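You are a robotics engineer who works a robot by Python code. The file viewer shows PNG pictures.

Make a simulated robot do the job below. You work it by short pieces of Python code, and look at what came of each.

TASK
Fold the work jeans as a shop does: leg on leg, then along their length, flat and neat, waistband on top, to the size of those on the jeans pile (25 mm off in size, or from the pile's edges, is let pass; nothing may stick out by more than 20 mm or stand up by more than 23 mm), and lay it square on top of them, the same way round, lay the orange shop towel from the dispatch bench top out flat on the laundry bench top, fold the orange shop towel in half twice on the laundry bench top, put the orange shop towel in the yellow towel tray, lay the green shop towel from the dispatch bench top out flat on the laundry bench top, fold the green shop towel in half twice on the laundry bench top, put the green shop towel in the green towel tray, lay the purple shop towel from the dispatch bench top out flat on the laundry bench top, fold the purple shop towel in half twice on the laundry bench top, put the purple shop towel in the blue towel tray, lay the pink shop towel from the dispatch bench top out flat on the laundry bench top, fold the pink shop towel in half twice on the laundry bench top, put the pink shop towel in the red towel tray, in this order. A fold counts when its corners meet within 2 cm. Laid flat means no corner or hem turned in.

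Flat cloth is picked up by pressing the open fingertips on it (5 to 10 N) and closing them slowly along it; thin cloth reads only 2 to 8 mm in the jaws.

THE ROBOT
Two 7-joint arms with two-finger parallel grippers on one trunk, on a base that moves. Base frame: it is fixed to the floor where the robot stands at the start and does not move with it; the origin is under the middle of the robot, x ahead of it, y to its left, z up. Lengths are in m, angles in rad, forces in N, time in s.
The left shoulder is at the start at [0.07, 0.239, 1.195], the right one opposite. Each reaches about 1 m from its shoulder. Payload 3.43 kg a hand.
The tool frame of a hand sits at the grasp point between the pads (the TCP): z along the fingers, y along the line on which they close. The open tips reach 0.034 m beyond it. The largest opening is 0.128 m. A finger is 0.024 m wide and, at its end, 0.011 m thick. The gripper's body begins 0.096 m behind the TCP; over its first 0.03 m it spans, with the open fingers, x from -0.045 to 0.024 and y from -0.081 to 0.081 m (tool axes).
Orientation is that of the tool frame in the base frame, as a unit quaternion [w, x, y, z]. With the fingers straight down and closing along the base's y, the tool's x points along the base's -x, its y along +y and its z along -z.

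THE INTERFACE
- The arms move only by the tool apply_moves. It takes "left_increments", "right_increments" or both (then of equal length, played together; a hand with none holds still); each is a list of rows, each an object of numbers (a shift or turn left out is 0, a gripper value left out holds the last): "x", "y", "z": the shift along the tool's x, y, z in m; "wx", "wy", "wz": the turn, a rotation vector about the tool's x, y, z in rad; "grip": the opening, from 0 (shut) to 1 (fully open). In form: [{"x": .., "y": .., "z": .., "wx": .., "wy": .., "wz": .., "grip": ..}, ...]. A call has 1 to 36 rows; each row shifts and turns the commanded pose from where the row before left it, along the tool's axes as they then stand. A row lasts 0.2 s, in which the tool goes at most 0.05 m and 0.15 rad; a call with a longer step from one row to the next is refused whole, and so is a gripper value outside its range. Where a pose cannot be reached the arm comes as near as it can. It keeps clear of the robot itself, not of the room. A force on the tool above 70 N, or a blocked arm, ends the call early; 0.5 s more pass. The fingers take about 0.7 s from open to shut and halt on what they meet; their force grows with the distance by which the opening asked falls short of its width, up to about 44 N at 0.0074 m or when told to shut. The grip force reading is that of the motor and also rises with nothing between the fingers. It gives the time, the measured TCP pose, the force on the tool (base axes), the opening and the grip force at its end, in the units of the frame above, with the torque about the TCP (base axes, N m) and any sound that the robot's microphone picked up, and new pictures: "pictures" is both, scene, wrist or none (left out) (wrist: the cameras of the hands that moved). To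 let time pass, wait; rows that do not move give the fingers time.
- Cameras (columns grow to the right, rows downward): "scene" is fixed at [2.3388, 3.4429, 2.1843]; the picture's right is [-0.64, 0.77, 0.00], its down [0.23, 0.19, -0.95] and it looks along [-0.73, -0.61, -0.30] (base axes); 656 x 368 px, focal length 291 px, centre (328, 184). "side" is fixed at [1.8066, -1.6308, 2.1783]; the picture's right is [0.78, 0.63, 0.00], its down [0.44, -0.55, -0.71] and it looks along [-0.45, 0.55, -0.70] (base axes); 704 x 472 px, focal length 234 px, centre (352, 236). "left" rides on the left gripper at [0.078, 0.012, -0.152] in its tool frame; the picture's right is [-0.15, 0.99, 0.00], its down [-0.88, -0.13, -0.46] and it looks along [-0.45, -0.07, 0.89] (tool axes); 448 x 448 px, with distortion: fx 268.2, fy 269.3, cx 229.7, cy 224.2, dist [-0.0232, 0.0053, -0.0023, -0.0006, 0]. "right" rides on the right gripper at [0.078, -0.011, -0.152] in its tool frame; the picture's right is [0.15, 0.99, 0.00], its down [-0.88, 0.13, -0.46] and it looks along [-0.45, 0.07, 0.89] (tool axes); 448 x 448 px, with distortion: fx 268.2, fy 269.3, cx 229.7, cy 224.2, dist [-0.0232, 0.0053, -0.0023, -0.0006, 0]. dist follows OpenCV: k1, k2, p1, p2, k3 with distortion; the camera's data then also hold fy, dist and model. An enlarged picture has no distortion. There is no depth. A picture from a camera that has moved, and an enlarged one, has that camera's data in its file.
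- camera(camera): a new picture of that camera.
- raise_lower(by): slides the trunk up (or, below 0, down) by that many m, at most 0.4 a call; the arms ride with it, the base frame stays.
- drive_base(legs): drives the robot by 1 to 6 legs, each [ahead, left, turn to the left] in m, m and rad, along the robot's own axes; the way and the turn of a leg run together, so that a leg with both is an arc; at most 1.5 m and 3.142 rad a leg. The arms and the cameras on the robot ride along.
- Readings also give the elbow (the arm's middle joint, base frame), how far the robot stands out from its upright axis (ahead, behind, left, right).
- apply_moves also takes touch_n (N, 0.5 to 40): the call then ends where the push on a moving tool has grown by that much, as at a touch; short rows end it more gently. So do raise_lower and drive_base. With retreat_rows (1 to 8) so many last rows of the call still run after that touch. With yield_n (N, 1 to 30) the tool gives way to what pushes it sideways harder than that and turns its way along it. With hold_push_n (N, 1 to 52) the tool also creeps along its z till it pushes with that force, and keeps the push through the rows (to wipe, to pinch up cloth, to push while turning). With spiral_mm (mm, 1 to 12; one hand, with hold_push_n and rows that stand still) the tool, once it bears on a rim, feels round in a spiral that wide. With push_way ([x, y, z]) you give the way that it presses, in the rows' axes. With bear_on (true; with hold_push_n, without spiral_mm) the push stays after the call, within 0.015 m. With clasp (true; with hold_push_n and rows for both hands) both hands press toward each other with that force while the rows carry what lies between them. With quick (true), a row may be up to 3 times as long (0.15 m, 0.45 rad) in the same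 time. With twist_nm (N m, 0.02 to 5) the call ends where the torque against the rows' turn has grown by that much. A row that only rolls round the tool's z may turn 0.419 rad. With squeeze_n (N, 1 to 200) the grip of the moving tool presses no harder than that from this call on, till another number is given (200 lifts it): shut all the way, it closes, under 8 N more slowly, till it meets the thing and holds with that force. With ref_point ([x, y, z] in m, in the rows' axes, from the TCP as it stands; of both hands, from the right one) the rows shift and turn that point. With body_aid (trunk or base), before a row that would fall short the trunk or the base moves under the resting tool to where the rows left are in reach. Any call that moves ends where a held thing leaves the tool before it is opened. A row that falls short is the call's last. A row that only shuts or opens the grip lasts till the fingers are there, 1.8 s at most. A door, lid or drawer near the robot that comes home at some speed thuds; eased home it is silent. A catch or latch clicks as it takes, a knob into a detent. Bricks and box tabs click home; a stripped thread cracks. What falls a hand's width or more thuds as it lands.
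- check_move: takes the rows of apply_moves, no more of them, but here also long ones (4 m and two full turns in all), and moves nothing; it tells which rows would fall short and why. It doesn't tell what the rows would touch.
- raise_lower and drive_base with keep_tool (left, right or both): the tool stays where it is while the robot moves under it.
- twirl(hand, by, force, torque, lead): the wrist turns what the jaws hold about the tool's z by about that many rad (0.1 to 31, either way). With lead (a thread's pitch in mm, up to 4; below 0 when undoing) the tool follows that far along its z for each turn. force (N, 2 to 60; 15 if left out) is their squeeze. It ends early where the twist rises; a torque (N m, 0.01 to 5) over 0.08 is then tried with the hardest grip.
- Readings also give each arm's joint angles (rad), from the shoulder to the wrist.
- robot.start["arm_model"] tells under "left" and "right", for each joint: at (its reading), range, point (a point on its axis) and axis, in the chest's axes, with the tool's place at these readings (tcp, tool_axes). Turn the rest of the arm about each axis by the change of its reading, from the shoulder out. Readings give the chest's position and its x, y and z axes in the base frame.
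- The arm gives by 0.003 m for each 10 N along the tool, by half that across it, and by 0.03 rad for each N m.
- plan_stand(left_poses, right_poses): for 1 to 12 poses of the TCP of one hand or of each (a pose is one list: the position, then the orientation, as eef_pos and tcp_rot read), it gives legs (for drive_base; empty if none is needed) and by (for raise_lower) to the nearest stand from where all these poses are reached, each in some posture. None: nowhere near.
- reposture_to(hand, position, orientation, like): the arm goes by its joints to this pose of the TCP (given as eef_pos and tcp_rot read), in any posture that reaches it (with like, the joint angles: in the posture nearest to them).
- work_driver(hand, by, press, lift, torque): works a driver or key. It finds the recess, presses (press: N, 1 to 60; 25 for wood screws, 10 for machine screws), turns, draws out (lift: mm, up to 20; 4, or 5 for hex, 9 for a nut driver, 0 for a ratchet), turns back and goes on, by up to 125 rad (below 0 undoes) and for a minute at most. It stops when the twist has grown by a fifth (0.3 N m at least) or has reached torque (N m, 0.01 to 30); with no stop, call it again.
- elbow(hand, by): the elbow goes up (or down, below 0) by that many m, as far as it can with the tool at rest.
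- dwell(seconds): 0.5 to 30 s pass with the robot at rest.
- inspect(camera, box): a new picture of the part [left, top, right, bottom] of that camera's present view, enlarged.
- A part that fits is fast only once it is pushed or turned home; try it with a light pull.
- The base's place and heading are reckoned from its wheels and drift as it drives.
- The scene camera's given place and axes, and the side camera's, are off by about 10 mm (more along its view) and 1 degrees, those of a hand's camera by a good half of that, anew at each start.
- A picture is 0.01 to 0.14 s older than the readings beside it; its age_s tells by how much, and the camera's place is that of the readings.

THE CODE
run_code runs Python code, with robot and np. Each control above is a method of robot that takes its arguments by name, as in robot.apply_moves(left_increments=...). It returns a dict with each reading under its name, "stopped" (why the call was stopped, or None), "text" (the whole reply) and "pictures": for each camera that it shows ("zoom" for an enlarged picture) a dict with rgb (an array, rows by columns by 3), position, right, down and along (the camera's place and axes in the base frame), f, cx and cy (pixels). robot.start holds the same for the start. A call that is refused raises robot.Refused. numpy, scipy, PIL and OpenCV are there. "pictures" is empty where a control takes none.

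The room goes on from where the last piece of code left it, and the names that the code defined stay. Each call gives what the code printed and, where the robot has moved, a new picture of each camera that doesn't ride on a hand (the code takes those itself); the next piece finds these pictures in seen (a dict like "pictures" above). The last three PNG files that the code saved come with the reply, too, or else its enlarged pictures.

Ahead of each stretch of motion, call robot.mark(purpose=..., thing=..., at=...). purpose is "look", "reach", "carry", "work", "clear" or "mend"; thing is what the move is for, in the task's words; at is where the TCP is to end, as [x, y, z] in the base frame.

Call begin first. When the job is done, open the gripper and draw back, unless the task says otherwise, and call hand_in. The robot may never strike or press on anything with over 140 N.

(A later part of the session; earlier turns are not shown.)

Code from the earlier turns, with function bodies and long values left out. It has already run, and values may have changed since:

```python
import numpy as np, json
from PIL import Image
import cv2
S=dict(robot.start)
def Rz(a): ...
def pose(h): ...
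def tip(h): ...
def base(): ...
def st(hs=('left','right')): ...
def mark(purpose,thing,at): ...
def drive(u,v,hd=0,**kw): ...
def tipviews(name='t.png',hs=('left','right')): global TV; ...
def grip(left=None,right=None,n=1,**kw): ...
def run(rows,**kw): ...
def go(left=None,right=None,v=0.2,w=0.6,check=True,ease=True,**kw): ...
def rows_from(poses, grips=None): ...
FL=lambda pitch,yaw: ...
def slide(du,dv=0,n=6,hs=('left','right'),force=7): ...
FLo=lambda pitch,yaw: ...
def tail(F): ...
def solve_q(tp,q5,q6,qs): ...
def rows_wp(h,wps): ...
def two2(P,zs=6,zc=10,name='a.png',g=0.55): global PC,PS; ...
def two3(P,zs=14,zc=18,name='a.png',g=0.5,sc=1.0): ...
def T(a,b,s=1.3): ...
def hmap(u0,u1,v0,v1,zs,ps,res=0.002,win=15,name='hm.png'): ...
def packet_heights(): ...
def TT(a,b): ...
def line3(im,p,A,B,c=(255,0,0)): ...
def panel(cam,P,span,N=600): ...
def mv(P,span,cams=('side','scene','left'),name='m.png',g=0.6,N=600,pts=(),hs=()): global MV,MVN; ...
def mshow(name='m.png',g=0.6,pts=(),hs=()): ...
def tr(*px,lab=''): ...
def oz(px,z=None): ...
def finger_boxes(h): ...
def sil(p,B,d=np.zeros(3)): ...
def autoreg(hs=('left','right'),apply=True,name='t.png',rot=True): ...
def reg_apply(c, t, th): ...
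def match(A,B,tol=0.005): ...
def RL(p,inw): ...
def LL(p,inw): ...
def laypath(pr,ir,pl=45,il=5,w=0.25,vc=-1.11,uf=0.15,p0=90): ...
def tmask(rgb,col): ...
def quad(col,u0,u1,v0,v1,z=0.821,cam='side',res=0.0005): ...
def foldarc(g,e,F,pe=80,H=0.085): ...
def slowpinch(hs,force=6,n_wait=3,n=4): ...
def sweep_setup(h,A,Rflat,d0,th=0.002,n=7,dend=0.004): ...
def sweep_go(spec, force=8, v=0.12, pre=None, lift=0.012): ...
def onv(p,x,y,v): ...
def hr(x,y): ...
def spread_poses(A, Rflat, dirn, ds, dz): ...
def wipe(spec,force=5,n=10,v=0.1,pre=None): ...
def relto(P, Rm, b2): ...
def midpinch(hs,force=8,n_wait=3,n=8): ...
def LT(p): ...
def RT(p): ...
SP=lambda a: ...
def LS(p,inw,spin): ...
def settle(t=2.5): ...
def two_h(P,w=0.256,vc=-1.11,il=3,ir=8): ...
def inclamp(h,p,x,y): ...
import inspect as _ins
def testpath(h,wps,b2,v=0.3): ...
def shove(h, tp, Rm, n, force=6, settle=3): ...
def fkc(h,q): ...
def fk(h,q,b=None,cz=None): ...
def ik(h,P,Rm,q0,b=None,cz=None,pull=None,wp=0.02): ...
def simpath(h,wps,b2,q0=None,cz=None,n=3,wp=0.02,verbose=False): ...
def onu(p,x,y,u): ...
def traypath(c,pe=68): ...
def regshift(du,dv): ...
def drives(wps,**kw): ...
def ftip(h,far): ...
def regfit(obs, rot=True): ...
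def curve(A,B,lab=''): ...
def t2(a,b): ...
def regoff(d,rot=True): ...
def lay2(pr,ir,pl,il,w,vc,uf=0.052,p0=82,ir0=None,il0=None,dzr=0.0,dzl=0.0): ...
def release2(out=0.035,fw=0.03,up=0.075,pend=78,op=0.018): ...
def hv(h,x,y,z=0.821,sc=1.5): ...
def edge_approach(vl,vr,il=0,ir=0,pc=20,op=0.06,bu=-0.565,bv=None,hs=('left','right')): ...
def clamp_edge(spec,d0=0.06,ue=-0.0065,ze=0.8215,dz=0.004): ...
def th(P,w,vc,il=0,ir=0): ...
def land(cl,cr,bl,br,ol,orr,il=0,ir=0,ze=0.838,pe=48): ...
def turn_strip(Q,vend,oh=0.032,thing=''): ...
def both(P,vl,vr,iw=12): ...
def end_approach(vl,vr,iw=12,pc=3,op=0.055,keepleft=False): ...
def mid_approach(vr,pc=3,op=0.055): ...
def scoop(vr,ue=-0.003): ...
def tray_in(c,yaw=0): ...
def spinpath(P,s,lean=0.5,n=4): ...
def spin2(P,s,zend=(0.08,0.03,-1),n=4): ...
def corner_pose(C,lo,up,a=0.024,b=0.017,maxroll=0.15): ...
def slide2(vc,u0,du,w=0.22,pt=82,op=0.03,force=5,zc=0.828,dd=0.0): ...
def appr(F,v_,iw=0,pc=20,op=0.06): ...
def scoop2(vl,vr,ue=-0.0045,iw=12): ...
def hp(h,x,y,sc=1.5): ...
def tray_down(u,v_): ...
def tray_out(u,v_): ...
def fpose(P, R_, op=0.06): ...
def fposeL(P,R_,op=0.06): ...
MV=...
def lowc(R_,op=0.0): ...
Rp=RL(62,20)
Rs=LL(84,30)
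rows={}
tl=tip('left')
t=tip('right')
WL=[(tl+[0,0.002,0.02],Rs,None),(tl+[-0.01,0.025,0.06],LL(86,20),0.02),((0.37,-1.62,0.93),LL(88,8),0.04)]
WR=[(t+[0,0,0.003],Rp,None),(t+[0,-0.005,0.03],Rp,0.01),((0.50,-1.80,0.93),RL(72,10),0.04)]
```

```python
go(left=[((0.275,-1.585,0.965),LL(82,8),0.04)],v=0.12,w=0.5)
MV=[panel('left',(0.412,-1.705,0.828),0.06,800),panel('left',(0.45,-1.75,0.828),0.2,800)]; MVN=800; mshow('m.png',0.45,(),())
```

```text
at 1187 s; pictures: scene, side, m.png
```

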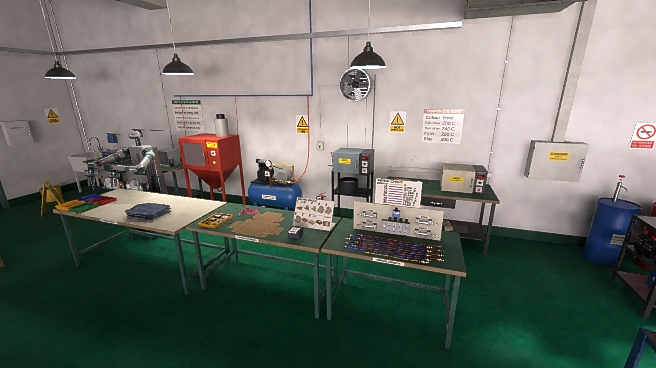

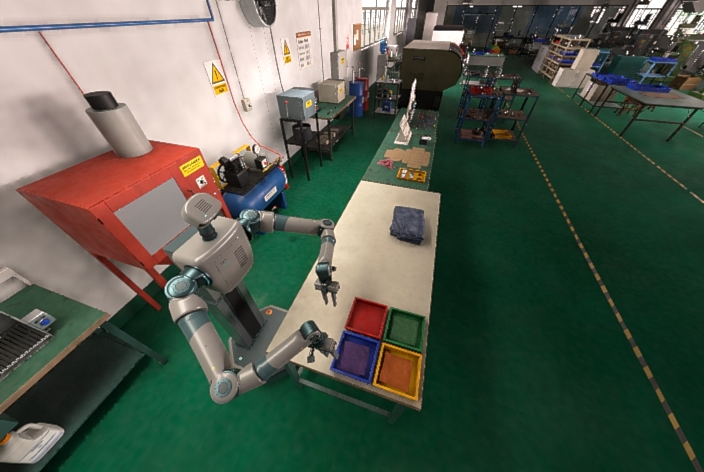

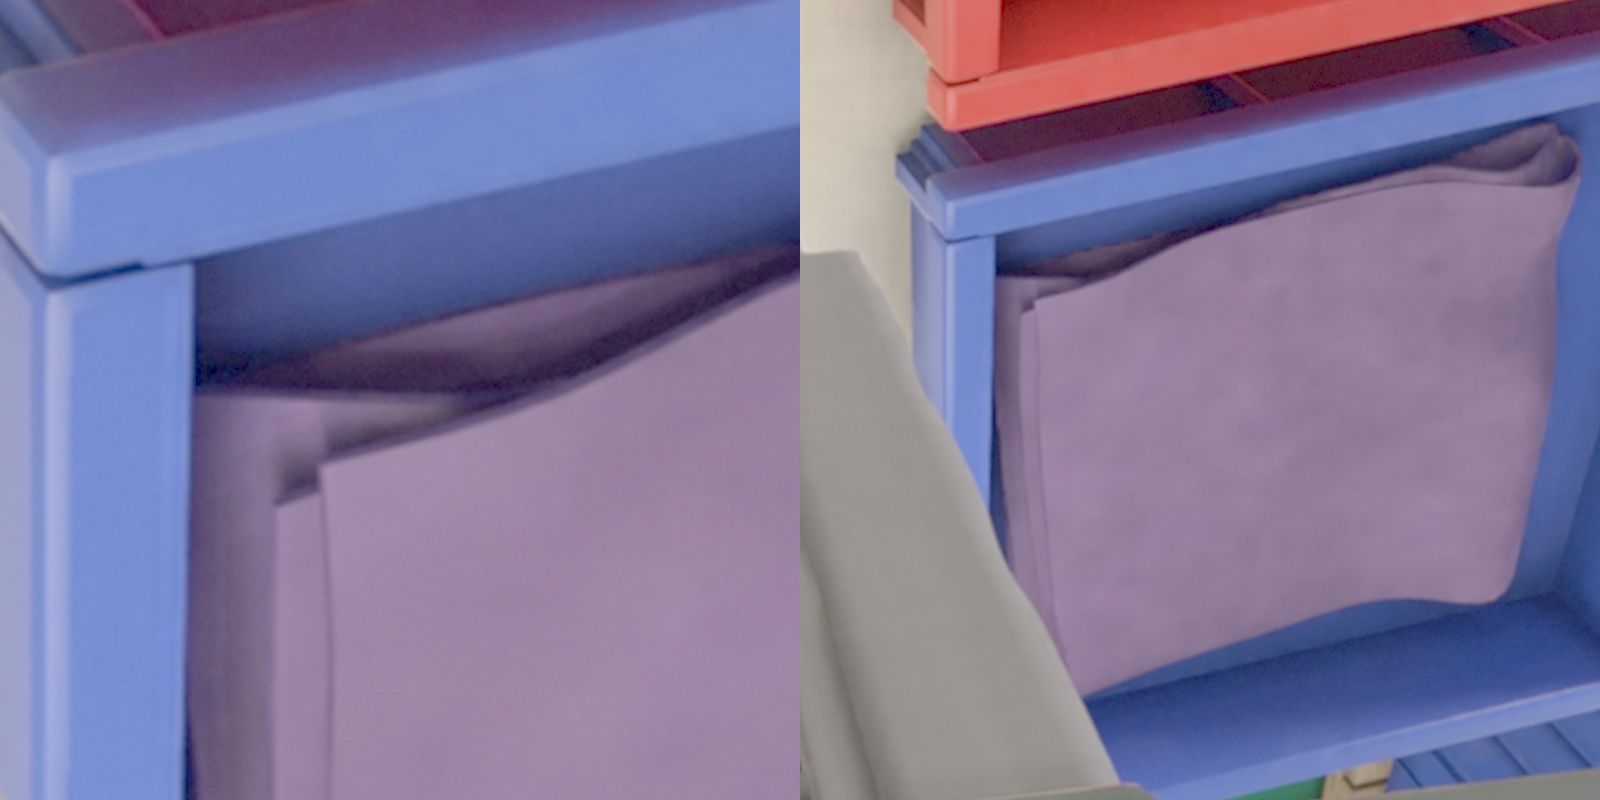

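```python
MV=[panel('left',(0.412,-1.705,0.828),0.06,800),panel('right',(0.412,-1.705,0.828),0.06,800)]; MVN=800; mshow('m.png',0.45,(),())
print('layer1 hem',[np.round(oz(p,0.825),4) for p in ((790,245),(500,305),(250,378))])
```

```text
layer1 hem [array([ 0.4438, -1.7007,  0.825 ]), array([ 0.421 , -1.7005,  0.825 ]), array([ 0.4015, -1.7022,  0.825 ])]
at 1187 s; pictures: m.png
```

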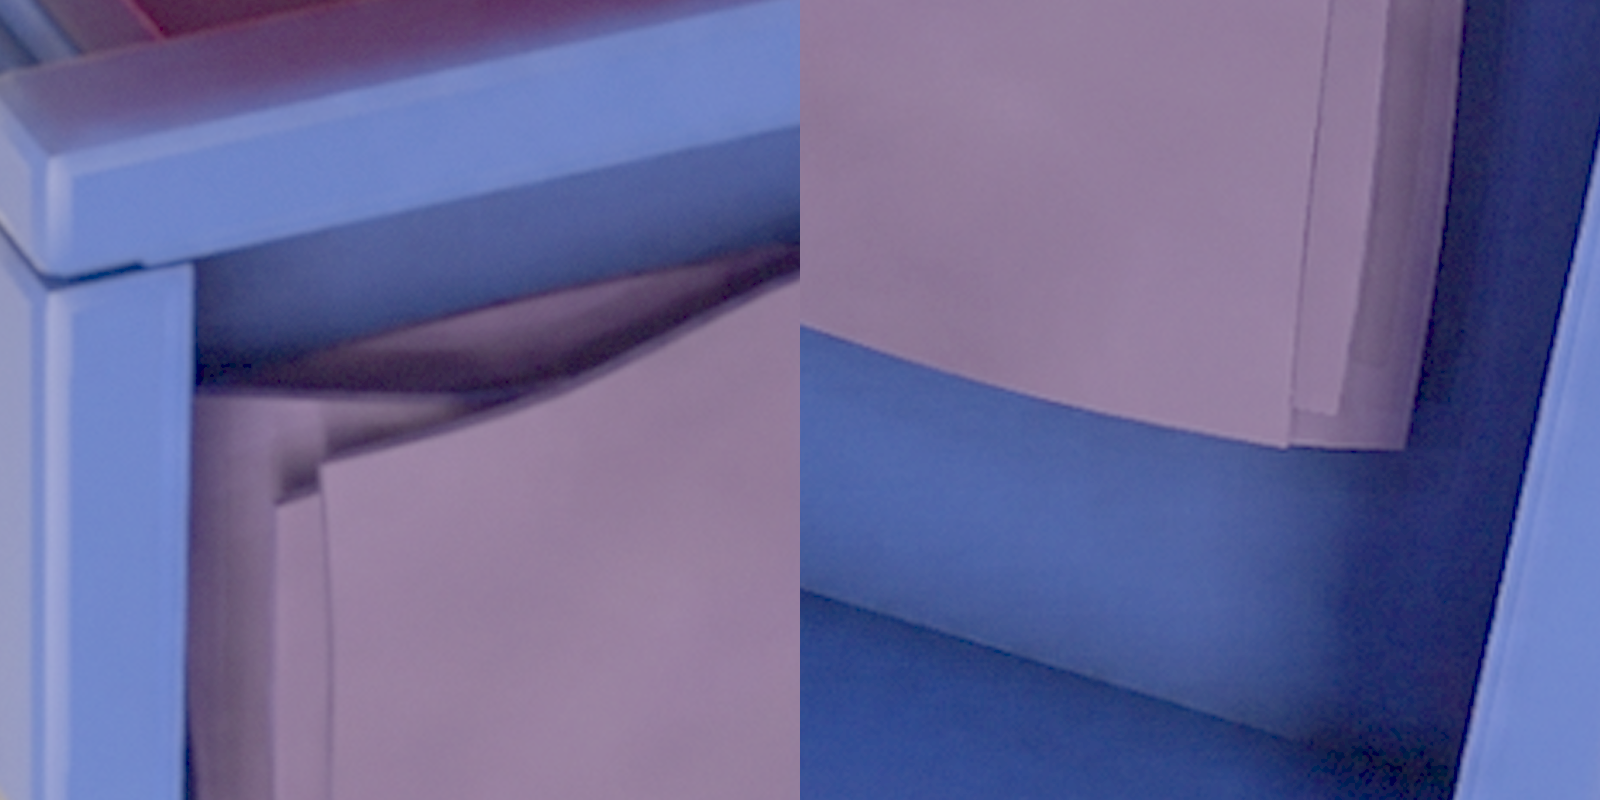

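```python
K4=tr((322,465),(1287,448),lab='K4'); K3=tr((275,503),(1337,414),lab='K3')
print('K2 ray',[np.round(oz((1405,450),z),4) for z in (0.826,0.83,0.834)])
curve([(1405,450),(1350,448)],[(150,392),(200,392),(330,396),(480,400)],'K2 hem')
```

```text
K4 [ 0.404 -1.706  0.832] [0.0, 0.0]
K3 [ 0.401 -1.71   0.831] [0.0001, 0.0001]
K2 ray [array([ 0.3964, -1.7046,  0.826 ]), array([ 0.3958, -1.7074,  0.83  ]), array([ 0.3953, -1.7102,  0.834 ])]
K2 hem (1405, 450) [183. 392.] [ 0.397 -1.703  0.824] 0.0
K2 hem (1350, 448) [241. 393.] [ 0.401 -1.703  0.826] 0.0
at 1187 s; pictures: none, as the robot has not moved
```

```python
mv((0.415,-1.835,0.83),0.07,cams=('side','right','left'),name='m.png',N=600,g=0.5)
```

```text
at 1187 s; pictures: m.png
```

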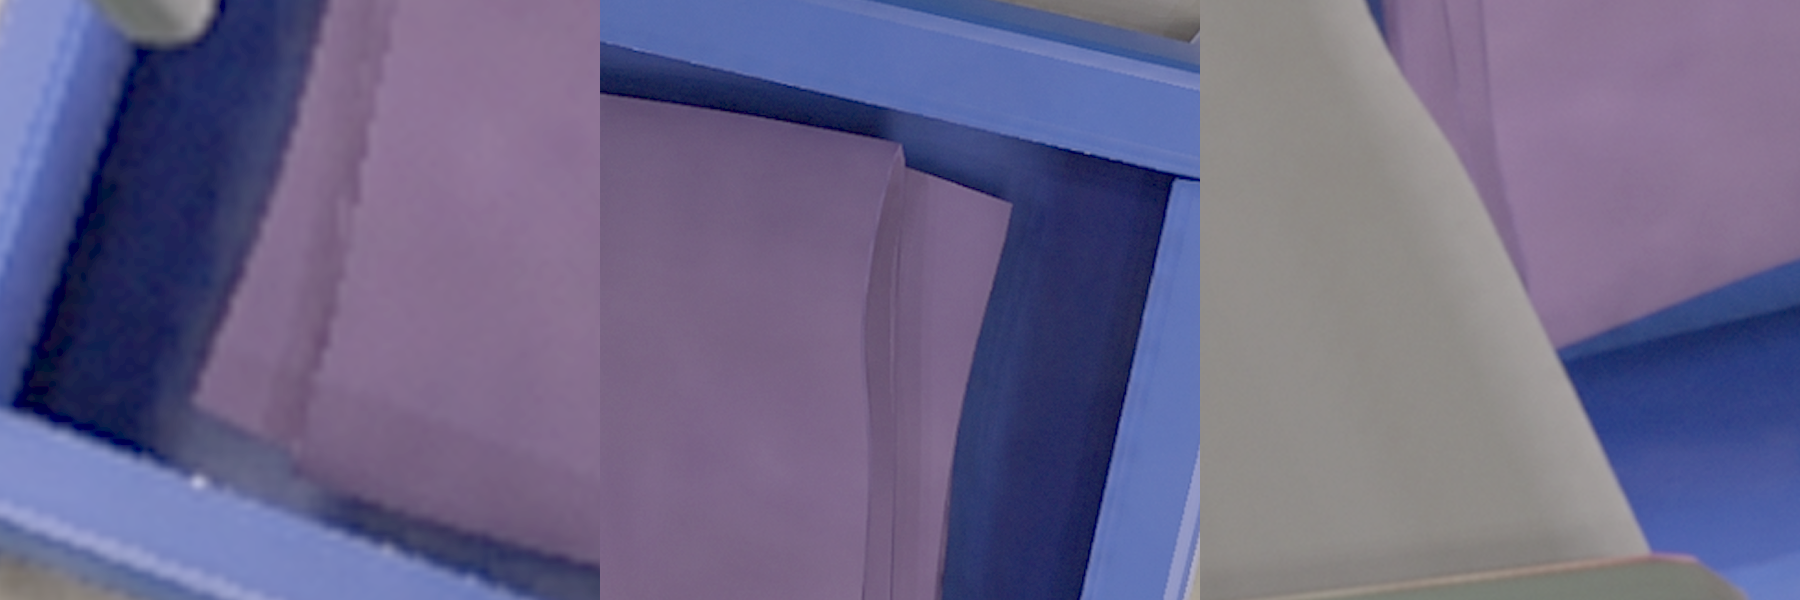

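```python
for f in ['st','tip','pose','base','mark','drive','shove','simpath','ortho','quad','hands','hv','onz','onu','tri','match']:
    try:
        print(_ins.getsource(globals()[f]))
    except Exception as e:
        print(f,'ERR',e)
st()
```

```text
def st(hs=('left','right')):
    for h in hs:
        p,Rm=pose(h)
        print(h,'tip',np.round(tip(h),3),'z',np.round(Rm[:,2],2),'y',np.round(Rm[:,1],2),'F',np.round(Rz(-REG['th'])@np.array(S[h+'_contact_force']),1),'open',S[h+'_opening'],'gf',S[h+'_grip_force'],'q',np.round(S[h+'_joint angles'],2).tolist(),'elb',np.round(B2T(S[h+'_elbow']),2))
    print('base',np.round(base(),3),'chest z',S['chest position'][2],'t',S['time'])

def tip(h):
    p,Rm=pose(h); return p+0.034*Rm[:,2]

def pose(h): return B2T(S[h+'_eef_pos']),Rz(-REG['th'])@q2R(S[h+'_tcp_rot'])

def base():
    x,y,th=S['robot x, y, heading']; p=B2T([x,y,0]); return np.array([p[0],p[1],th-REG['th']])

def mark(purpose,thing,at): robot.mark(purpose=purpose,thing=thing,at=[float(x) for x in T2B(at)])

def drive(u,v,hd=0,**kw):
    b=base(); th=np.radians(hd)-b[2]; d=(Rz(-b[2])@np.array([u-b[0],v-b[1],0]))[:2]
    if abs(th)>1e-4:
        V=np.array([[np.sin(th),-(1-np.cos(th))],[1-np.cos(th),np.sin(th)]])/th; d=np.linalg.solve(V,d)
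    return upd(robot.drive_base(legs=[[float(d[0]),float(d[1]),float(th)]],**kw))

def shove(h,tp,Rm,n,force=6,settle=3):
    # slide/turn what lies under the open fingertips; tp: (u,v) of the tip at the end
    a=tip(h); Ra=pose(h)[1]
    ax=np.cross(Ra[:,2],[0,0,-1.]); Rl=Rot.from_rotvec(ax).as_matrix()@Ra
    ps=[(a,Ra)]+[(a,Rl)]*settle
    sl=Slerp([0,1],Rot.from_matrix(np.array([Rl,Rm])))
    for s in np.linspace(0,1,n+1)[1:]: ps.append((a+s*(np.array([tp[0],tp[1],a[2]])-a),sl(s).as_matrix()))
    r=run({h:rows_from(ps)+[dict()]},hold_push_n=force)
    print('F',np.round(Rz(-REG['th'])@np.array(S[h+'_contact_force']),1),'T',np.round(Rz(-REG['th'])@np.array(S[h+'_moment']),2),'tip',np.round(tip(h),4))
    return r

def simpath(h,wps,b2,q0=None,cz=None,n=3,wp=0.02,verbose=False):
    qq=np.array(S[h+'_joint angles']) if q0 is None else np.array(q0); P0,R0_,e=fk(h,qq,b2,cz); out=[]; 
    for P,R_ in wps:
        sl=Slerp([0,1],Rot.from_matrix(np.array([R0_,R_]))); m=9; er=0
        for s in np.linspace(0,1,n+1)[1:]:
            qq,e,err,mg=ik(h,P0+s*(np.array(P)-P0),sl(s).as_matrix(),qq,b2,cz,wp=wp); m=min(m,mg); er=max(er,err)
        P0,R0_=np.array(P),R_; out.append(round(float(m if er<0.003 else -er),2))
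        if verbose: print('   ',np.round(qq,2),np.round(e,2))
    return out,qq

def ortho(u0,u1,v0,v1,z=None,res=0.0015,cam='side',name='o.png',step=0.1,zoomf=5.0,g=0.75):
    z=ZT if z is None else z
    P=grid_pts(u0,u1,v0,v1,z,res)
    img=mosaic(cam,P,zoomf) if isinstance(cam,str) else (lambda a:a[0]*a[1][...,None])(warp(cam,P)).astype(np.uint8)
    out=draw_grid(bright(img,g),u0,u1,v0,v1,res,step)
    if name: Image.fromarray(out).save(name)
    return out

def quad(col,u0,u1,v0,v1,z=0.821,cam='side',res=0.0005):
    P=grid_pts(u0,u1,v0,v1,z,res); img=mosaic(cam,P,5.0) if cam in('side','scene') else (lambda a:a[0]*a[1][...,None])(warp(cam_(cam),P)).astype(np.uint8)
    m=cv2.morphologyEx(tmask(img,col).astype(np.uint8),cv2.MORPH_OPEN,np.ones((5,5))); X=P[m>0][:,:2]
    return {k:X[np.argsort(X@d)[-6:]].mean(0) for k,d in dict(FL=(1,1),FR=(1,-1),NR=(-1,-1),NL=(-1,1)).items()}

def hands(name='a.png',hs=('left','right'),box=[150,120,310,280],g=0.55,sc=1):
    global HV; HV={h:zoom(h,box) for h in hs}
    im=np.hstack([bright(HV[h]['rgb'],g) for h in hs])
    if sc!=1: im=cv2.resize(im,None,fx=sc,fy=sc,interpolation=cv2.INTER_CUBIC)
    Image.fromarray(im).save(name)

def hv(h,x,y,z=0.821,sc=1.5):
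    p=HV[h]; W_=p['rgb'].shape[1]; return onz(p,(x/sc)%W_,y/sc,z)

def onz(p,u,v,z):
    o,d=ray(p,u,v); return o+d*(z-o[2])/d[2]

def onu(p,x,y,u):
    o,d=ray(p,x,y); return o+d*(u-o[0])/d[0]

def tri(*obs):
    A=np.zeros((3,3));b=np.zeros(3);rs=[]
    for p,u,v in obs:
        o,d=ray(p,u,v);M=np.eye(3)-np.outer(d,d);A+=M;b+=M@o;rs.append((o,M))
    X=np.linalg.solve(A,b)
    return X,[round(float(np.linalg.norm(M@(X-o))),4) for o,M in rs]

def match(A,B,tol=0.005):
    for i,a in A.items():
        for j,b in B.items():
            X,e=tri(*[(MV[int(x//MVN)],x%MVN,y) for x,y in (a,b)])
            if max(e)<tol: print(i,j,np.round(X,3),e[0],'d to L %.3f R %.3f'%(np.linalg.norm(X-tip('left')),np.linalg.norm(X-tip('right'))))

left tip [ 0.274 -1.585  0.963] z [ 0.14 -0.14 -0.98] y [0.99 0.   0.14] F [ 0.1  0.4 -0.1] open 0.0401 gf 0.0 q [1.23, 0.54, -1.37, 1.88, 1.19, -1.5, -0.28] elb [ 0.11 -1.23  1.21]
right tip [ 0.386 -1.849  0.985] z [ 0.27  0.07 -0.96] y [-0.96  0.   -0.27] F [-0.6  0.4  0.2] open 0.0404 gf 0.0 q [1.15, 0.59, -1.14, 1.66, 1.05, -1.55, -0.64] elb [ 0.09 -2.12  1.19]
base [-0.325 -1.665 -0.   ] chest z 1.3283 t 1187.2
at 1187 s; pictures: none, as the robot has not moved
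```

```python
mv((0.19,0.46,0.85),0.4,cams=('side','scene'),N=700)
a=robot.camera(camera='side')['pictures']['side']['rgb']; b=robot.camera(camera='scene')['pictures']['scene']['rgb']
Image.fromarray(cv2.resize(a,None,fx=1.6,fy=1.6,interpolation=cv2.INTER_CUBIC)).save('s.png')
```

```text
at 1187 s; pictures: m.png, s.png
```

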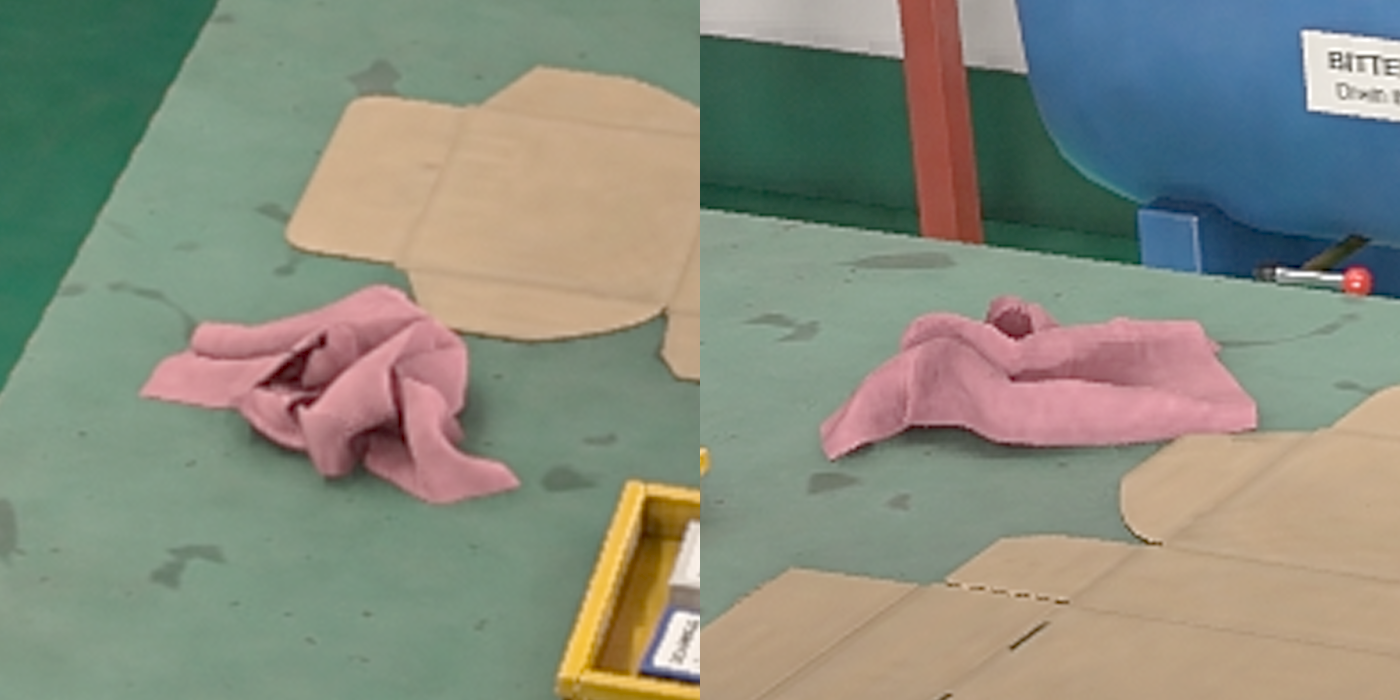

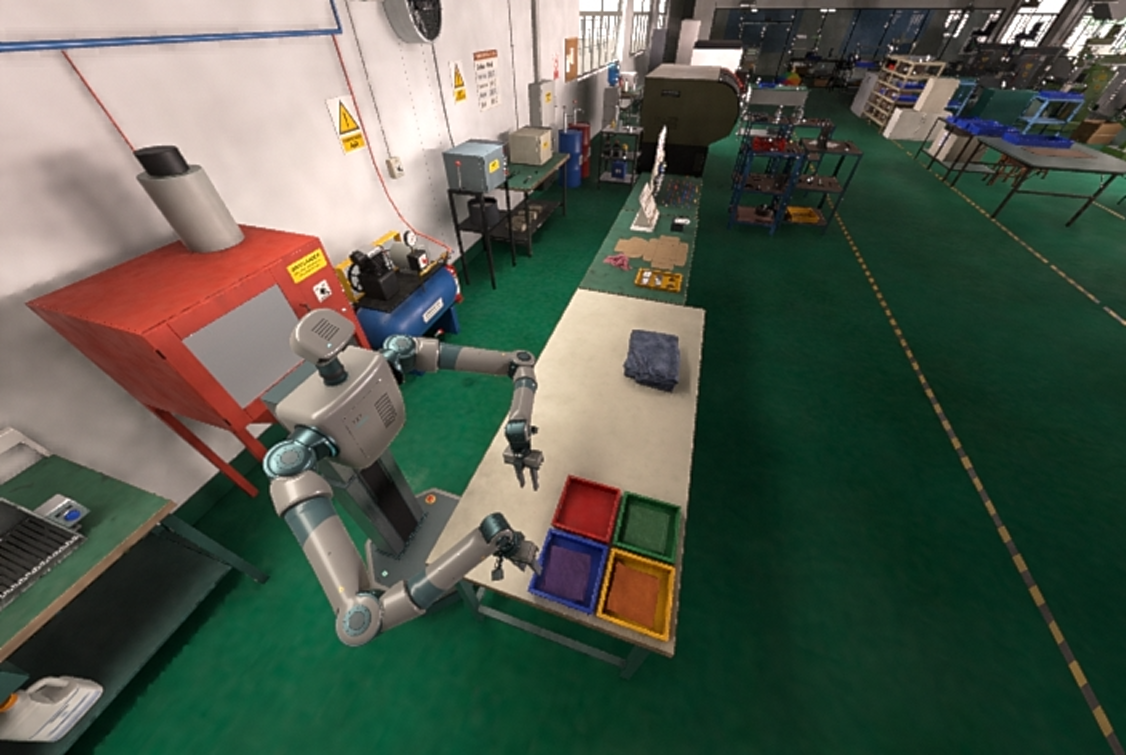

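```python
mark('reach','pink shop towel',(0.19,0.46,0.87))
b=base()
go(left=[((b[0]+0.56,b[1]+0.20,1.02),LL(80,0),0.05)],right=[((b[0]+0.53,b[1]-0.25,1.02),FL(75,5),0.035)],v=0.18,w=0.6)
r=drives([(-0.41,-0.6,0),(-0.40,0.25,0)]); print(r.get('stopped')); st()
tipviews()
```

```text
None
left tip [0.193 0.428 1.018] z [ 0.18 -0.01 -0.98] y [ 0.98 -0.02  0.18] F [-0.1  0.1 -0.6] open 0.0504 gf 0.1 q [1.3, 0.77, -1.35, 2.11, 1.25, -1.65, -0.28] elb [0.03 0.74 1.25]
right tip [ 0.155 -0.018  1.02 ] z [ 0.26  0.01 -0.97] y [-0.96 -0.06 -0.26] F [-0.4 -0.6  0. ] open 0.0352 gf 0.0 q [1.08, 0.91, -1.09, 2.28, 1.14, -1.71, -0.43] elb [-0.05 -0.33  1.2 ]
base [-0.367  0.236 -0.019] chest z 1.3288 t 1199.3
at 1199 s; pictures: scene, side, t.png
```

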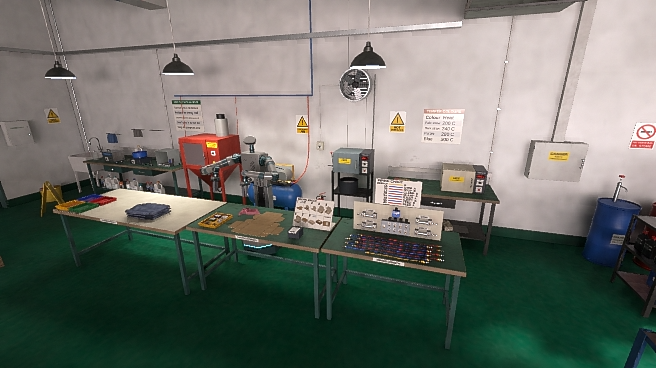

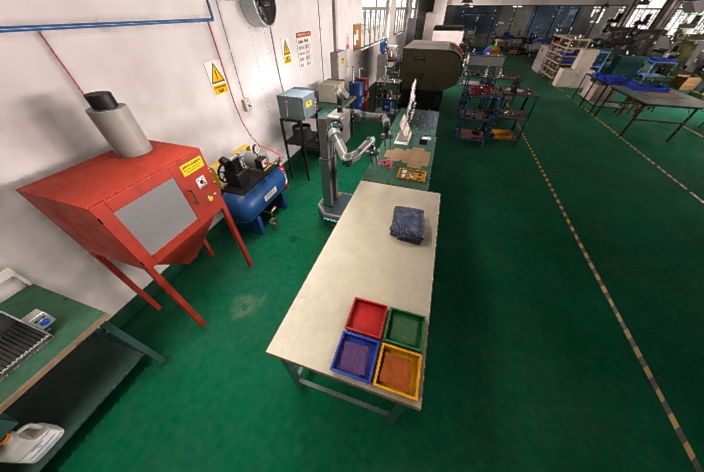

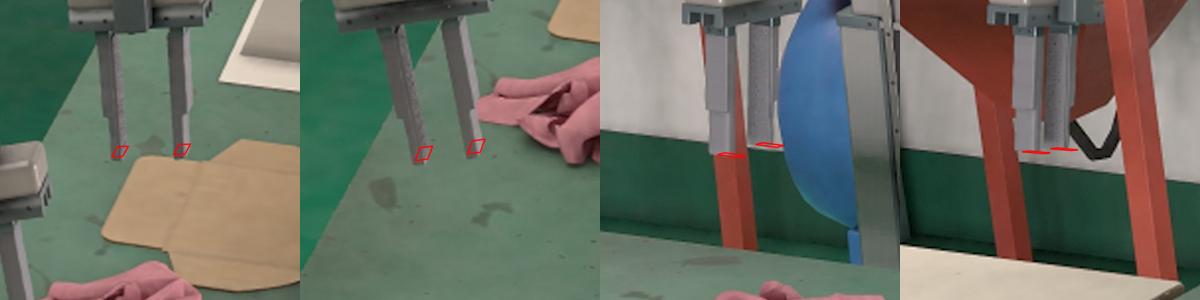

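```python
regoff({('side','left'):(-2,3),('side','right'):(-2,2),('scene','left'):(-8,0),('scene','right'):(-8,0)})
tipviews(); st()
mv((0.19,0.46,0.85),0.32,N=640)
```

```text
reg [ 0.0004 -0.0084  0.0005] res [ 0.6  0.5  0.4  2.5  0.7 -0.8  1.1 -0.6  0.1]
left tip [0.194 0.42  1.018] z [ 0.18 -0.01 -0.98] y [ 0.98 -0.02  0.18] F [-0.1  0.1 -0.6] open 0.0504 gf 0.1 q [1.3, 0.77, -1.35, 2.11, 1.25, -1.65, -0.28] elb [0.03 0.74 1.25]
right tip [ 0.156 -0.026  1.02 ] z [ 0.26  0.01 -0.97] y [-0.96 -0.07 -0.26] F [-0.4 -0.6  0. ] open 0.0352 gf 0.0 q [1.08, 0.91, -1.09, 2.28, 1.14, -1.71, -0.43] elb [-0.05 -0.33  1.2 ]
base [-0.367  0.227 -0.019] chest z 1.3288 t 1199.3
at 1199 s; pictures: t.png, m.png
```

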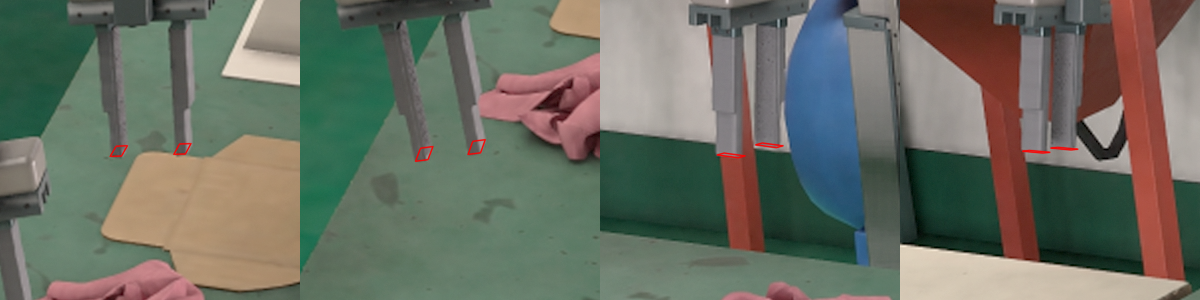

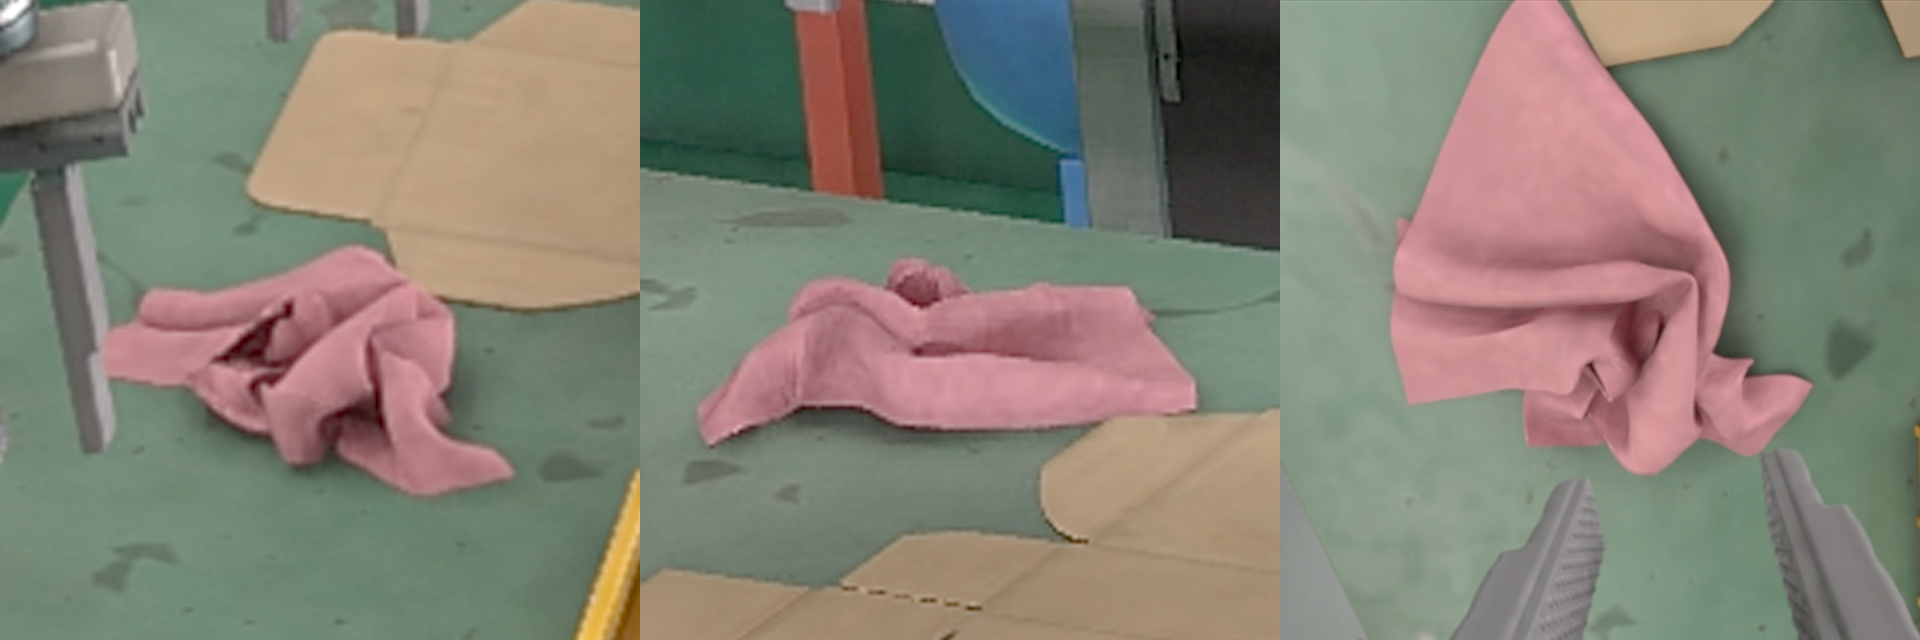

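```python
A=tr((513,473),(710,445),(1811,384),lab='far corner')
B=tr((295,465),(1645,474),lab='tube end')
c1=curve([(1685,290),(1675,330),(1660,370),(1645,410)],[(420,285),(385,300),(345,330),(300,365),(272,385)],lab='ridge v (side)')
c2=curve([(1420,275),(1500,283),(1580,280),(1650,270)],[(148,295),(200,297),(260,285),(330,262)],lab='ridge u')
c3=curve([(1685,290),(1675,330),(1660,370),(1645,410)],[(795,300),(815,283),(850,280),(890,295),(915,310)],lab='ridge v (scene)')
print(np.round(oz((1408,403)),3),np.round(oz((1528,445)),3),np.round(oz((1397,220)),3))
mshow(pts=list(c1)+list(c2)+list(c3))
```

```text
far corner [0.304 0.392 0.82 ] [0.001, 0.0016, 0.0017]
tube end [0.198 0.362 0.822] [0.0026, 0.0026]
ridge v (side) (1685, 290) [407. 291.] [0.231 0.463 0.87 ] 0.0
ridge v (side) (1675, 330) [384. 301.] [0.223 0.446 0.871] 0.0001
ridge v (side) (1660, 370) [355. 323.] [0.212 0.428 0.867] 0.0001
ridge v (side) (1645, 410) [323. 347.] [0.201 0.409 0.862] 0.0001
ridge u (1420, 275) [172. 296.] [0.109 0.491 0.836] 0.0
ridge u (1500, 283) [242. 289.] [0.146 0.481 0.85 ] 0.0001
ridge u (1580, 280) [318. 266.] [0.184 0.476 0.87 ] 0.0
ridge u (1650, 270) [330. 262.] [0.203 0.473 0.877] 0.0129
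ridge v (scene) (1685, 290) [915. 310.] [0.231 0.463 0.872] 0.0
ridge v (scene) (1675, 330) [895. 298.] [0.223 0.447 0.873] 0.0
ridge v (scene) (1660, 370) [878. 290.] [0.212 0.429 0.871] 0.0001
ridge v (scene) (1645, 410) [859. 283.] [0.201 0.41  0.868] 0.0001
[0.078 0.43  0.821] [0.133 0.394 0.821] [0.103 0.516 0.821]
at 1199 s; pictures: m.png
```

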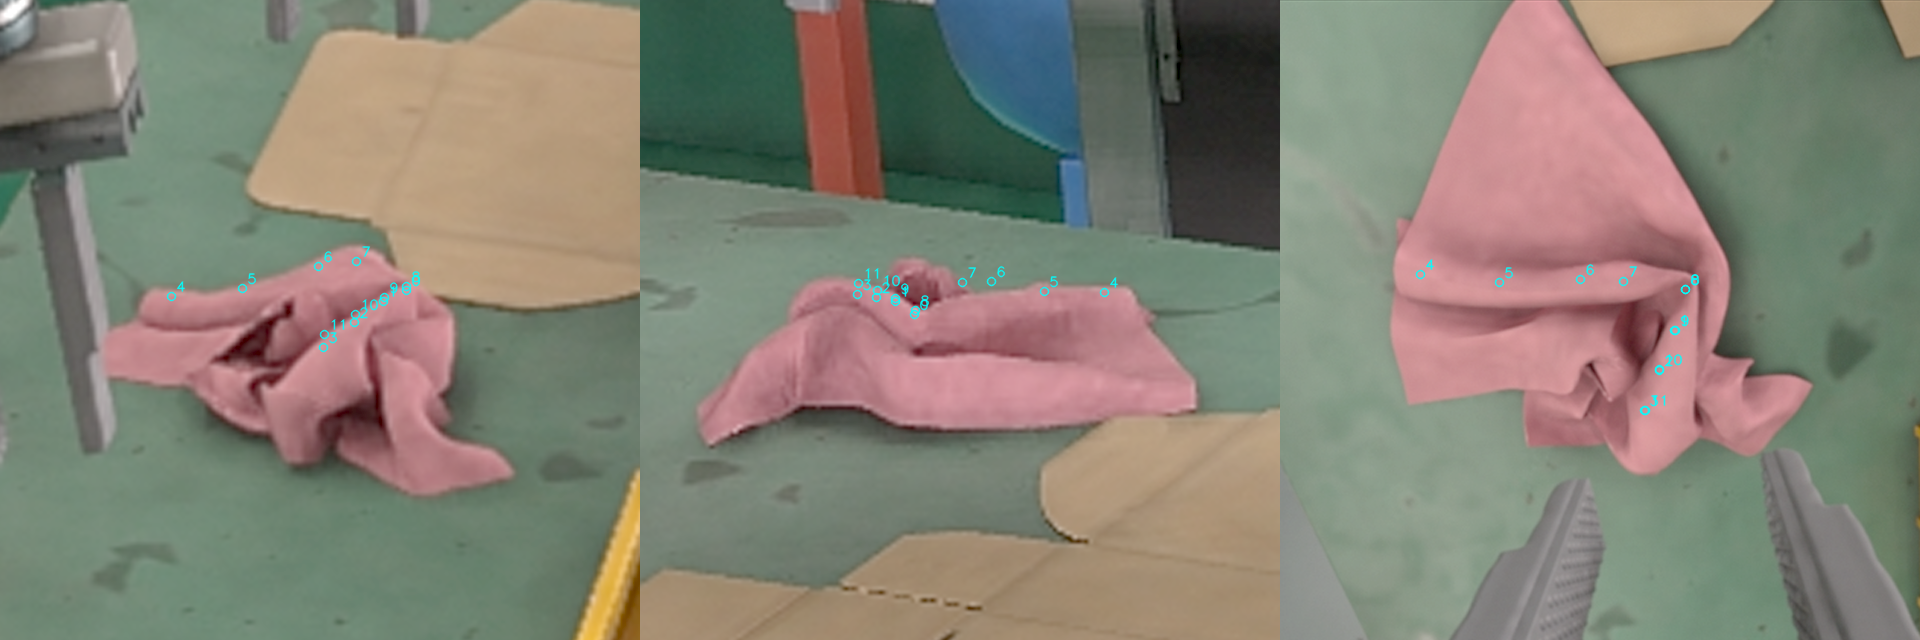

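```python
G=np.array([0.211,0.428,0.838])
mark('reach','pink shop towel',G)
go(left=[(G+[-0.004,0,0.06],FLo(86,-29),0.05),(G,FLo(86,-29),0.05)],v=[0.15,0.09],w=0.6)
grip(left=0.0); st(['left'])
mv((0.19,0.46,0.85),0.32,N=640)
```

```text
left tip [0.21  0.427 0.84 ] z [ 0.06 -0.03 -1.  ] y [ 0.87 -0.48  0.07] F [ 0.  -0.4  0.1] open 0.003 gf 44.5 q [1.09, 0.72, -1.49, 1.8, 1.12, -1.38, -0.95] elb [0.02 0.72 1.17]
base [-0.367  0.227 -0.019] chest z 1.3301 t 1203.6
at 1204 s; pictures: scene, side, m.png
```

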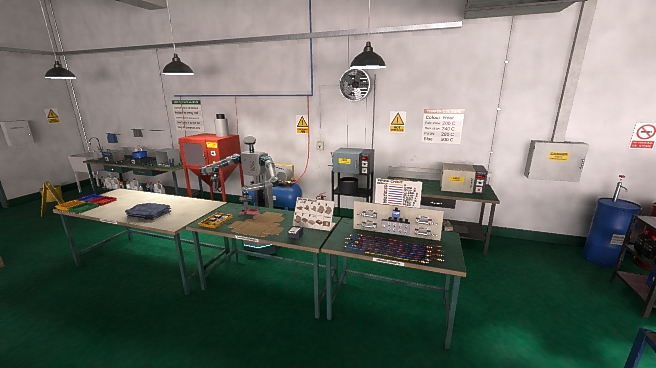

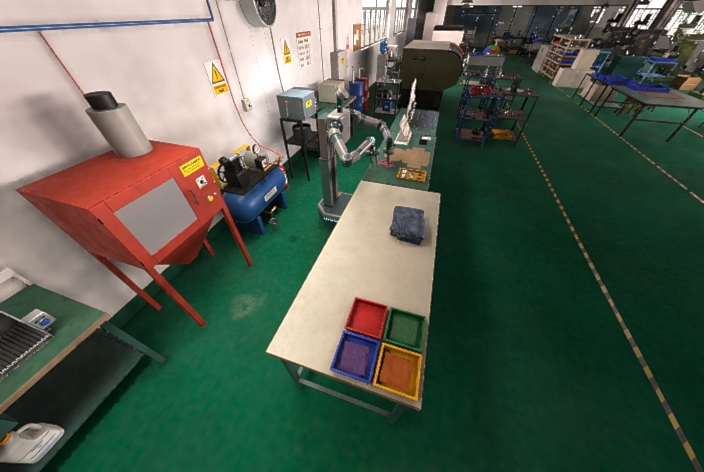

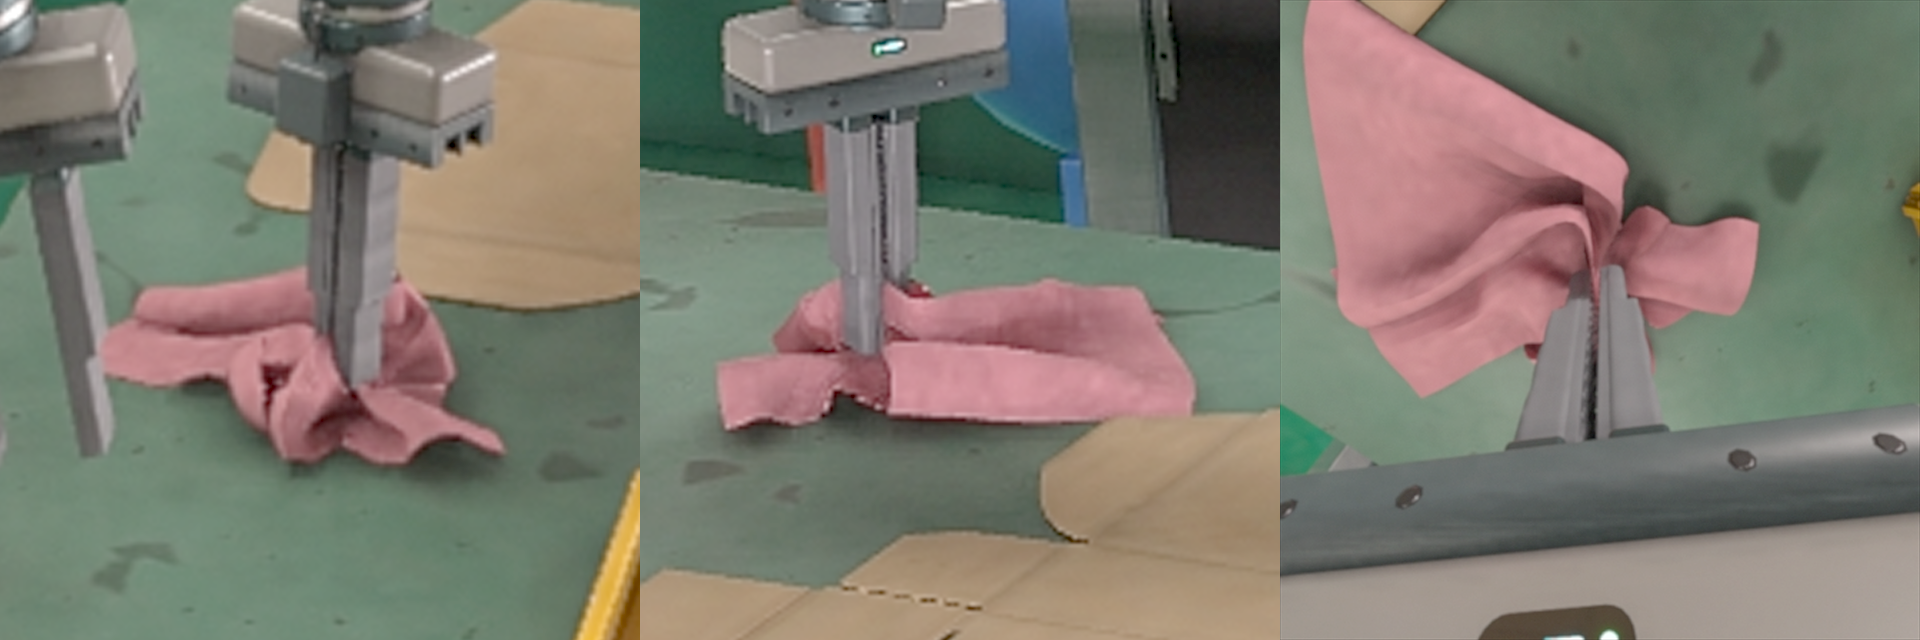

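```python
mark('carry','pink shop towel',(0.22,-1.02,1.26))
b=base(); P=np.array([b[0],b[1],0])+Rz(b[2])@np.array([0.63,0.09,0]); P[2]=1.26
go(left=[((0.205,0.42,0.95),FLo(84,-24),None),((0.22,0.385,1.12),FLo(80,-12),None),(P,Rz(b[2])@LL(76,12),None)],v=0.2,w=0.6)
print(S['left_opening'])
if S['left_opening']>0.001:
    r=drive(-0.41,-1.11,0); print(r.get('stopped'))
st(); tipviews()
mv(tip('left')-[0,0,0.14],0.5,N=640)
```

```text
0.003
None
left tip [ 0.222 -1.047  1.257] z [ 0.23 -0.21 -0.95] y [0.97 0.01 0.23] F [ 0.8  0.1 -0.3] open 0.003 gf 43.4 q [1.65, 0.52, -1.15, 1.77, 1.57, -1.73, -0.35] elb [ 0.04 -0.71  1.37]
right tip [ 0.12  -1.384  1.02 ] z [ 0.26  0.03 -0.97] y [-0.96 -0.1  -0.26] F [-0.1  0.5  0.1] open 0.0352 gf 0.1 q [1.08, 0.91, -1.09, 2.28, 1.15, -1.72, -0.43] elb [-0.08 -1.7   1.2 ]
base [-0.414 -1.141  0.014] chest z 1.3245 t 1214.0
at 1216 s; pictures: scene, side, t.png, m.png
```

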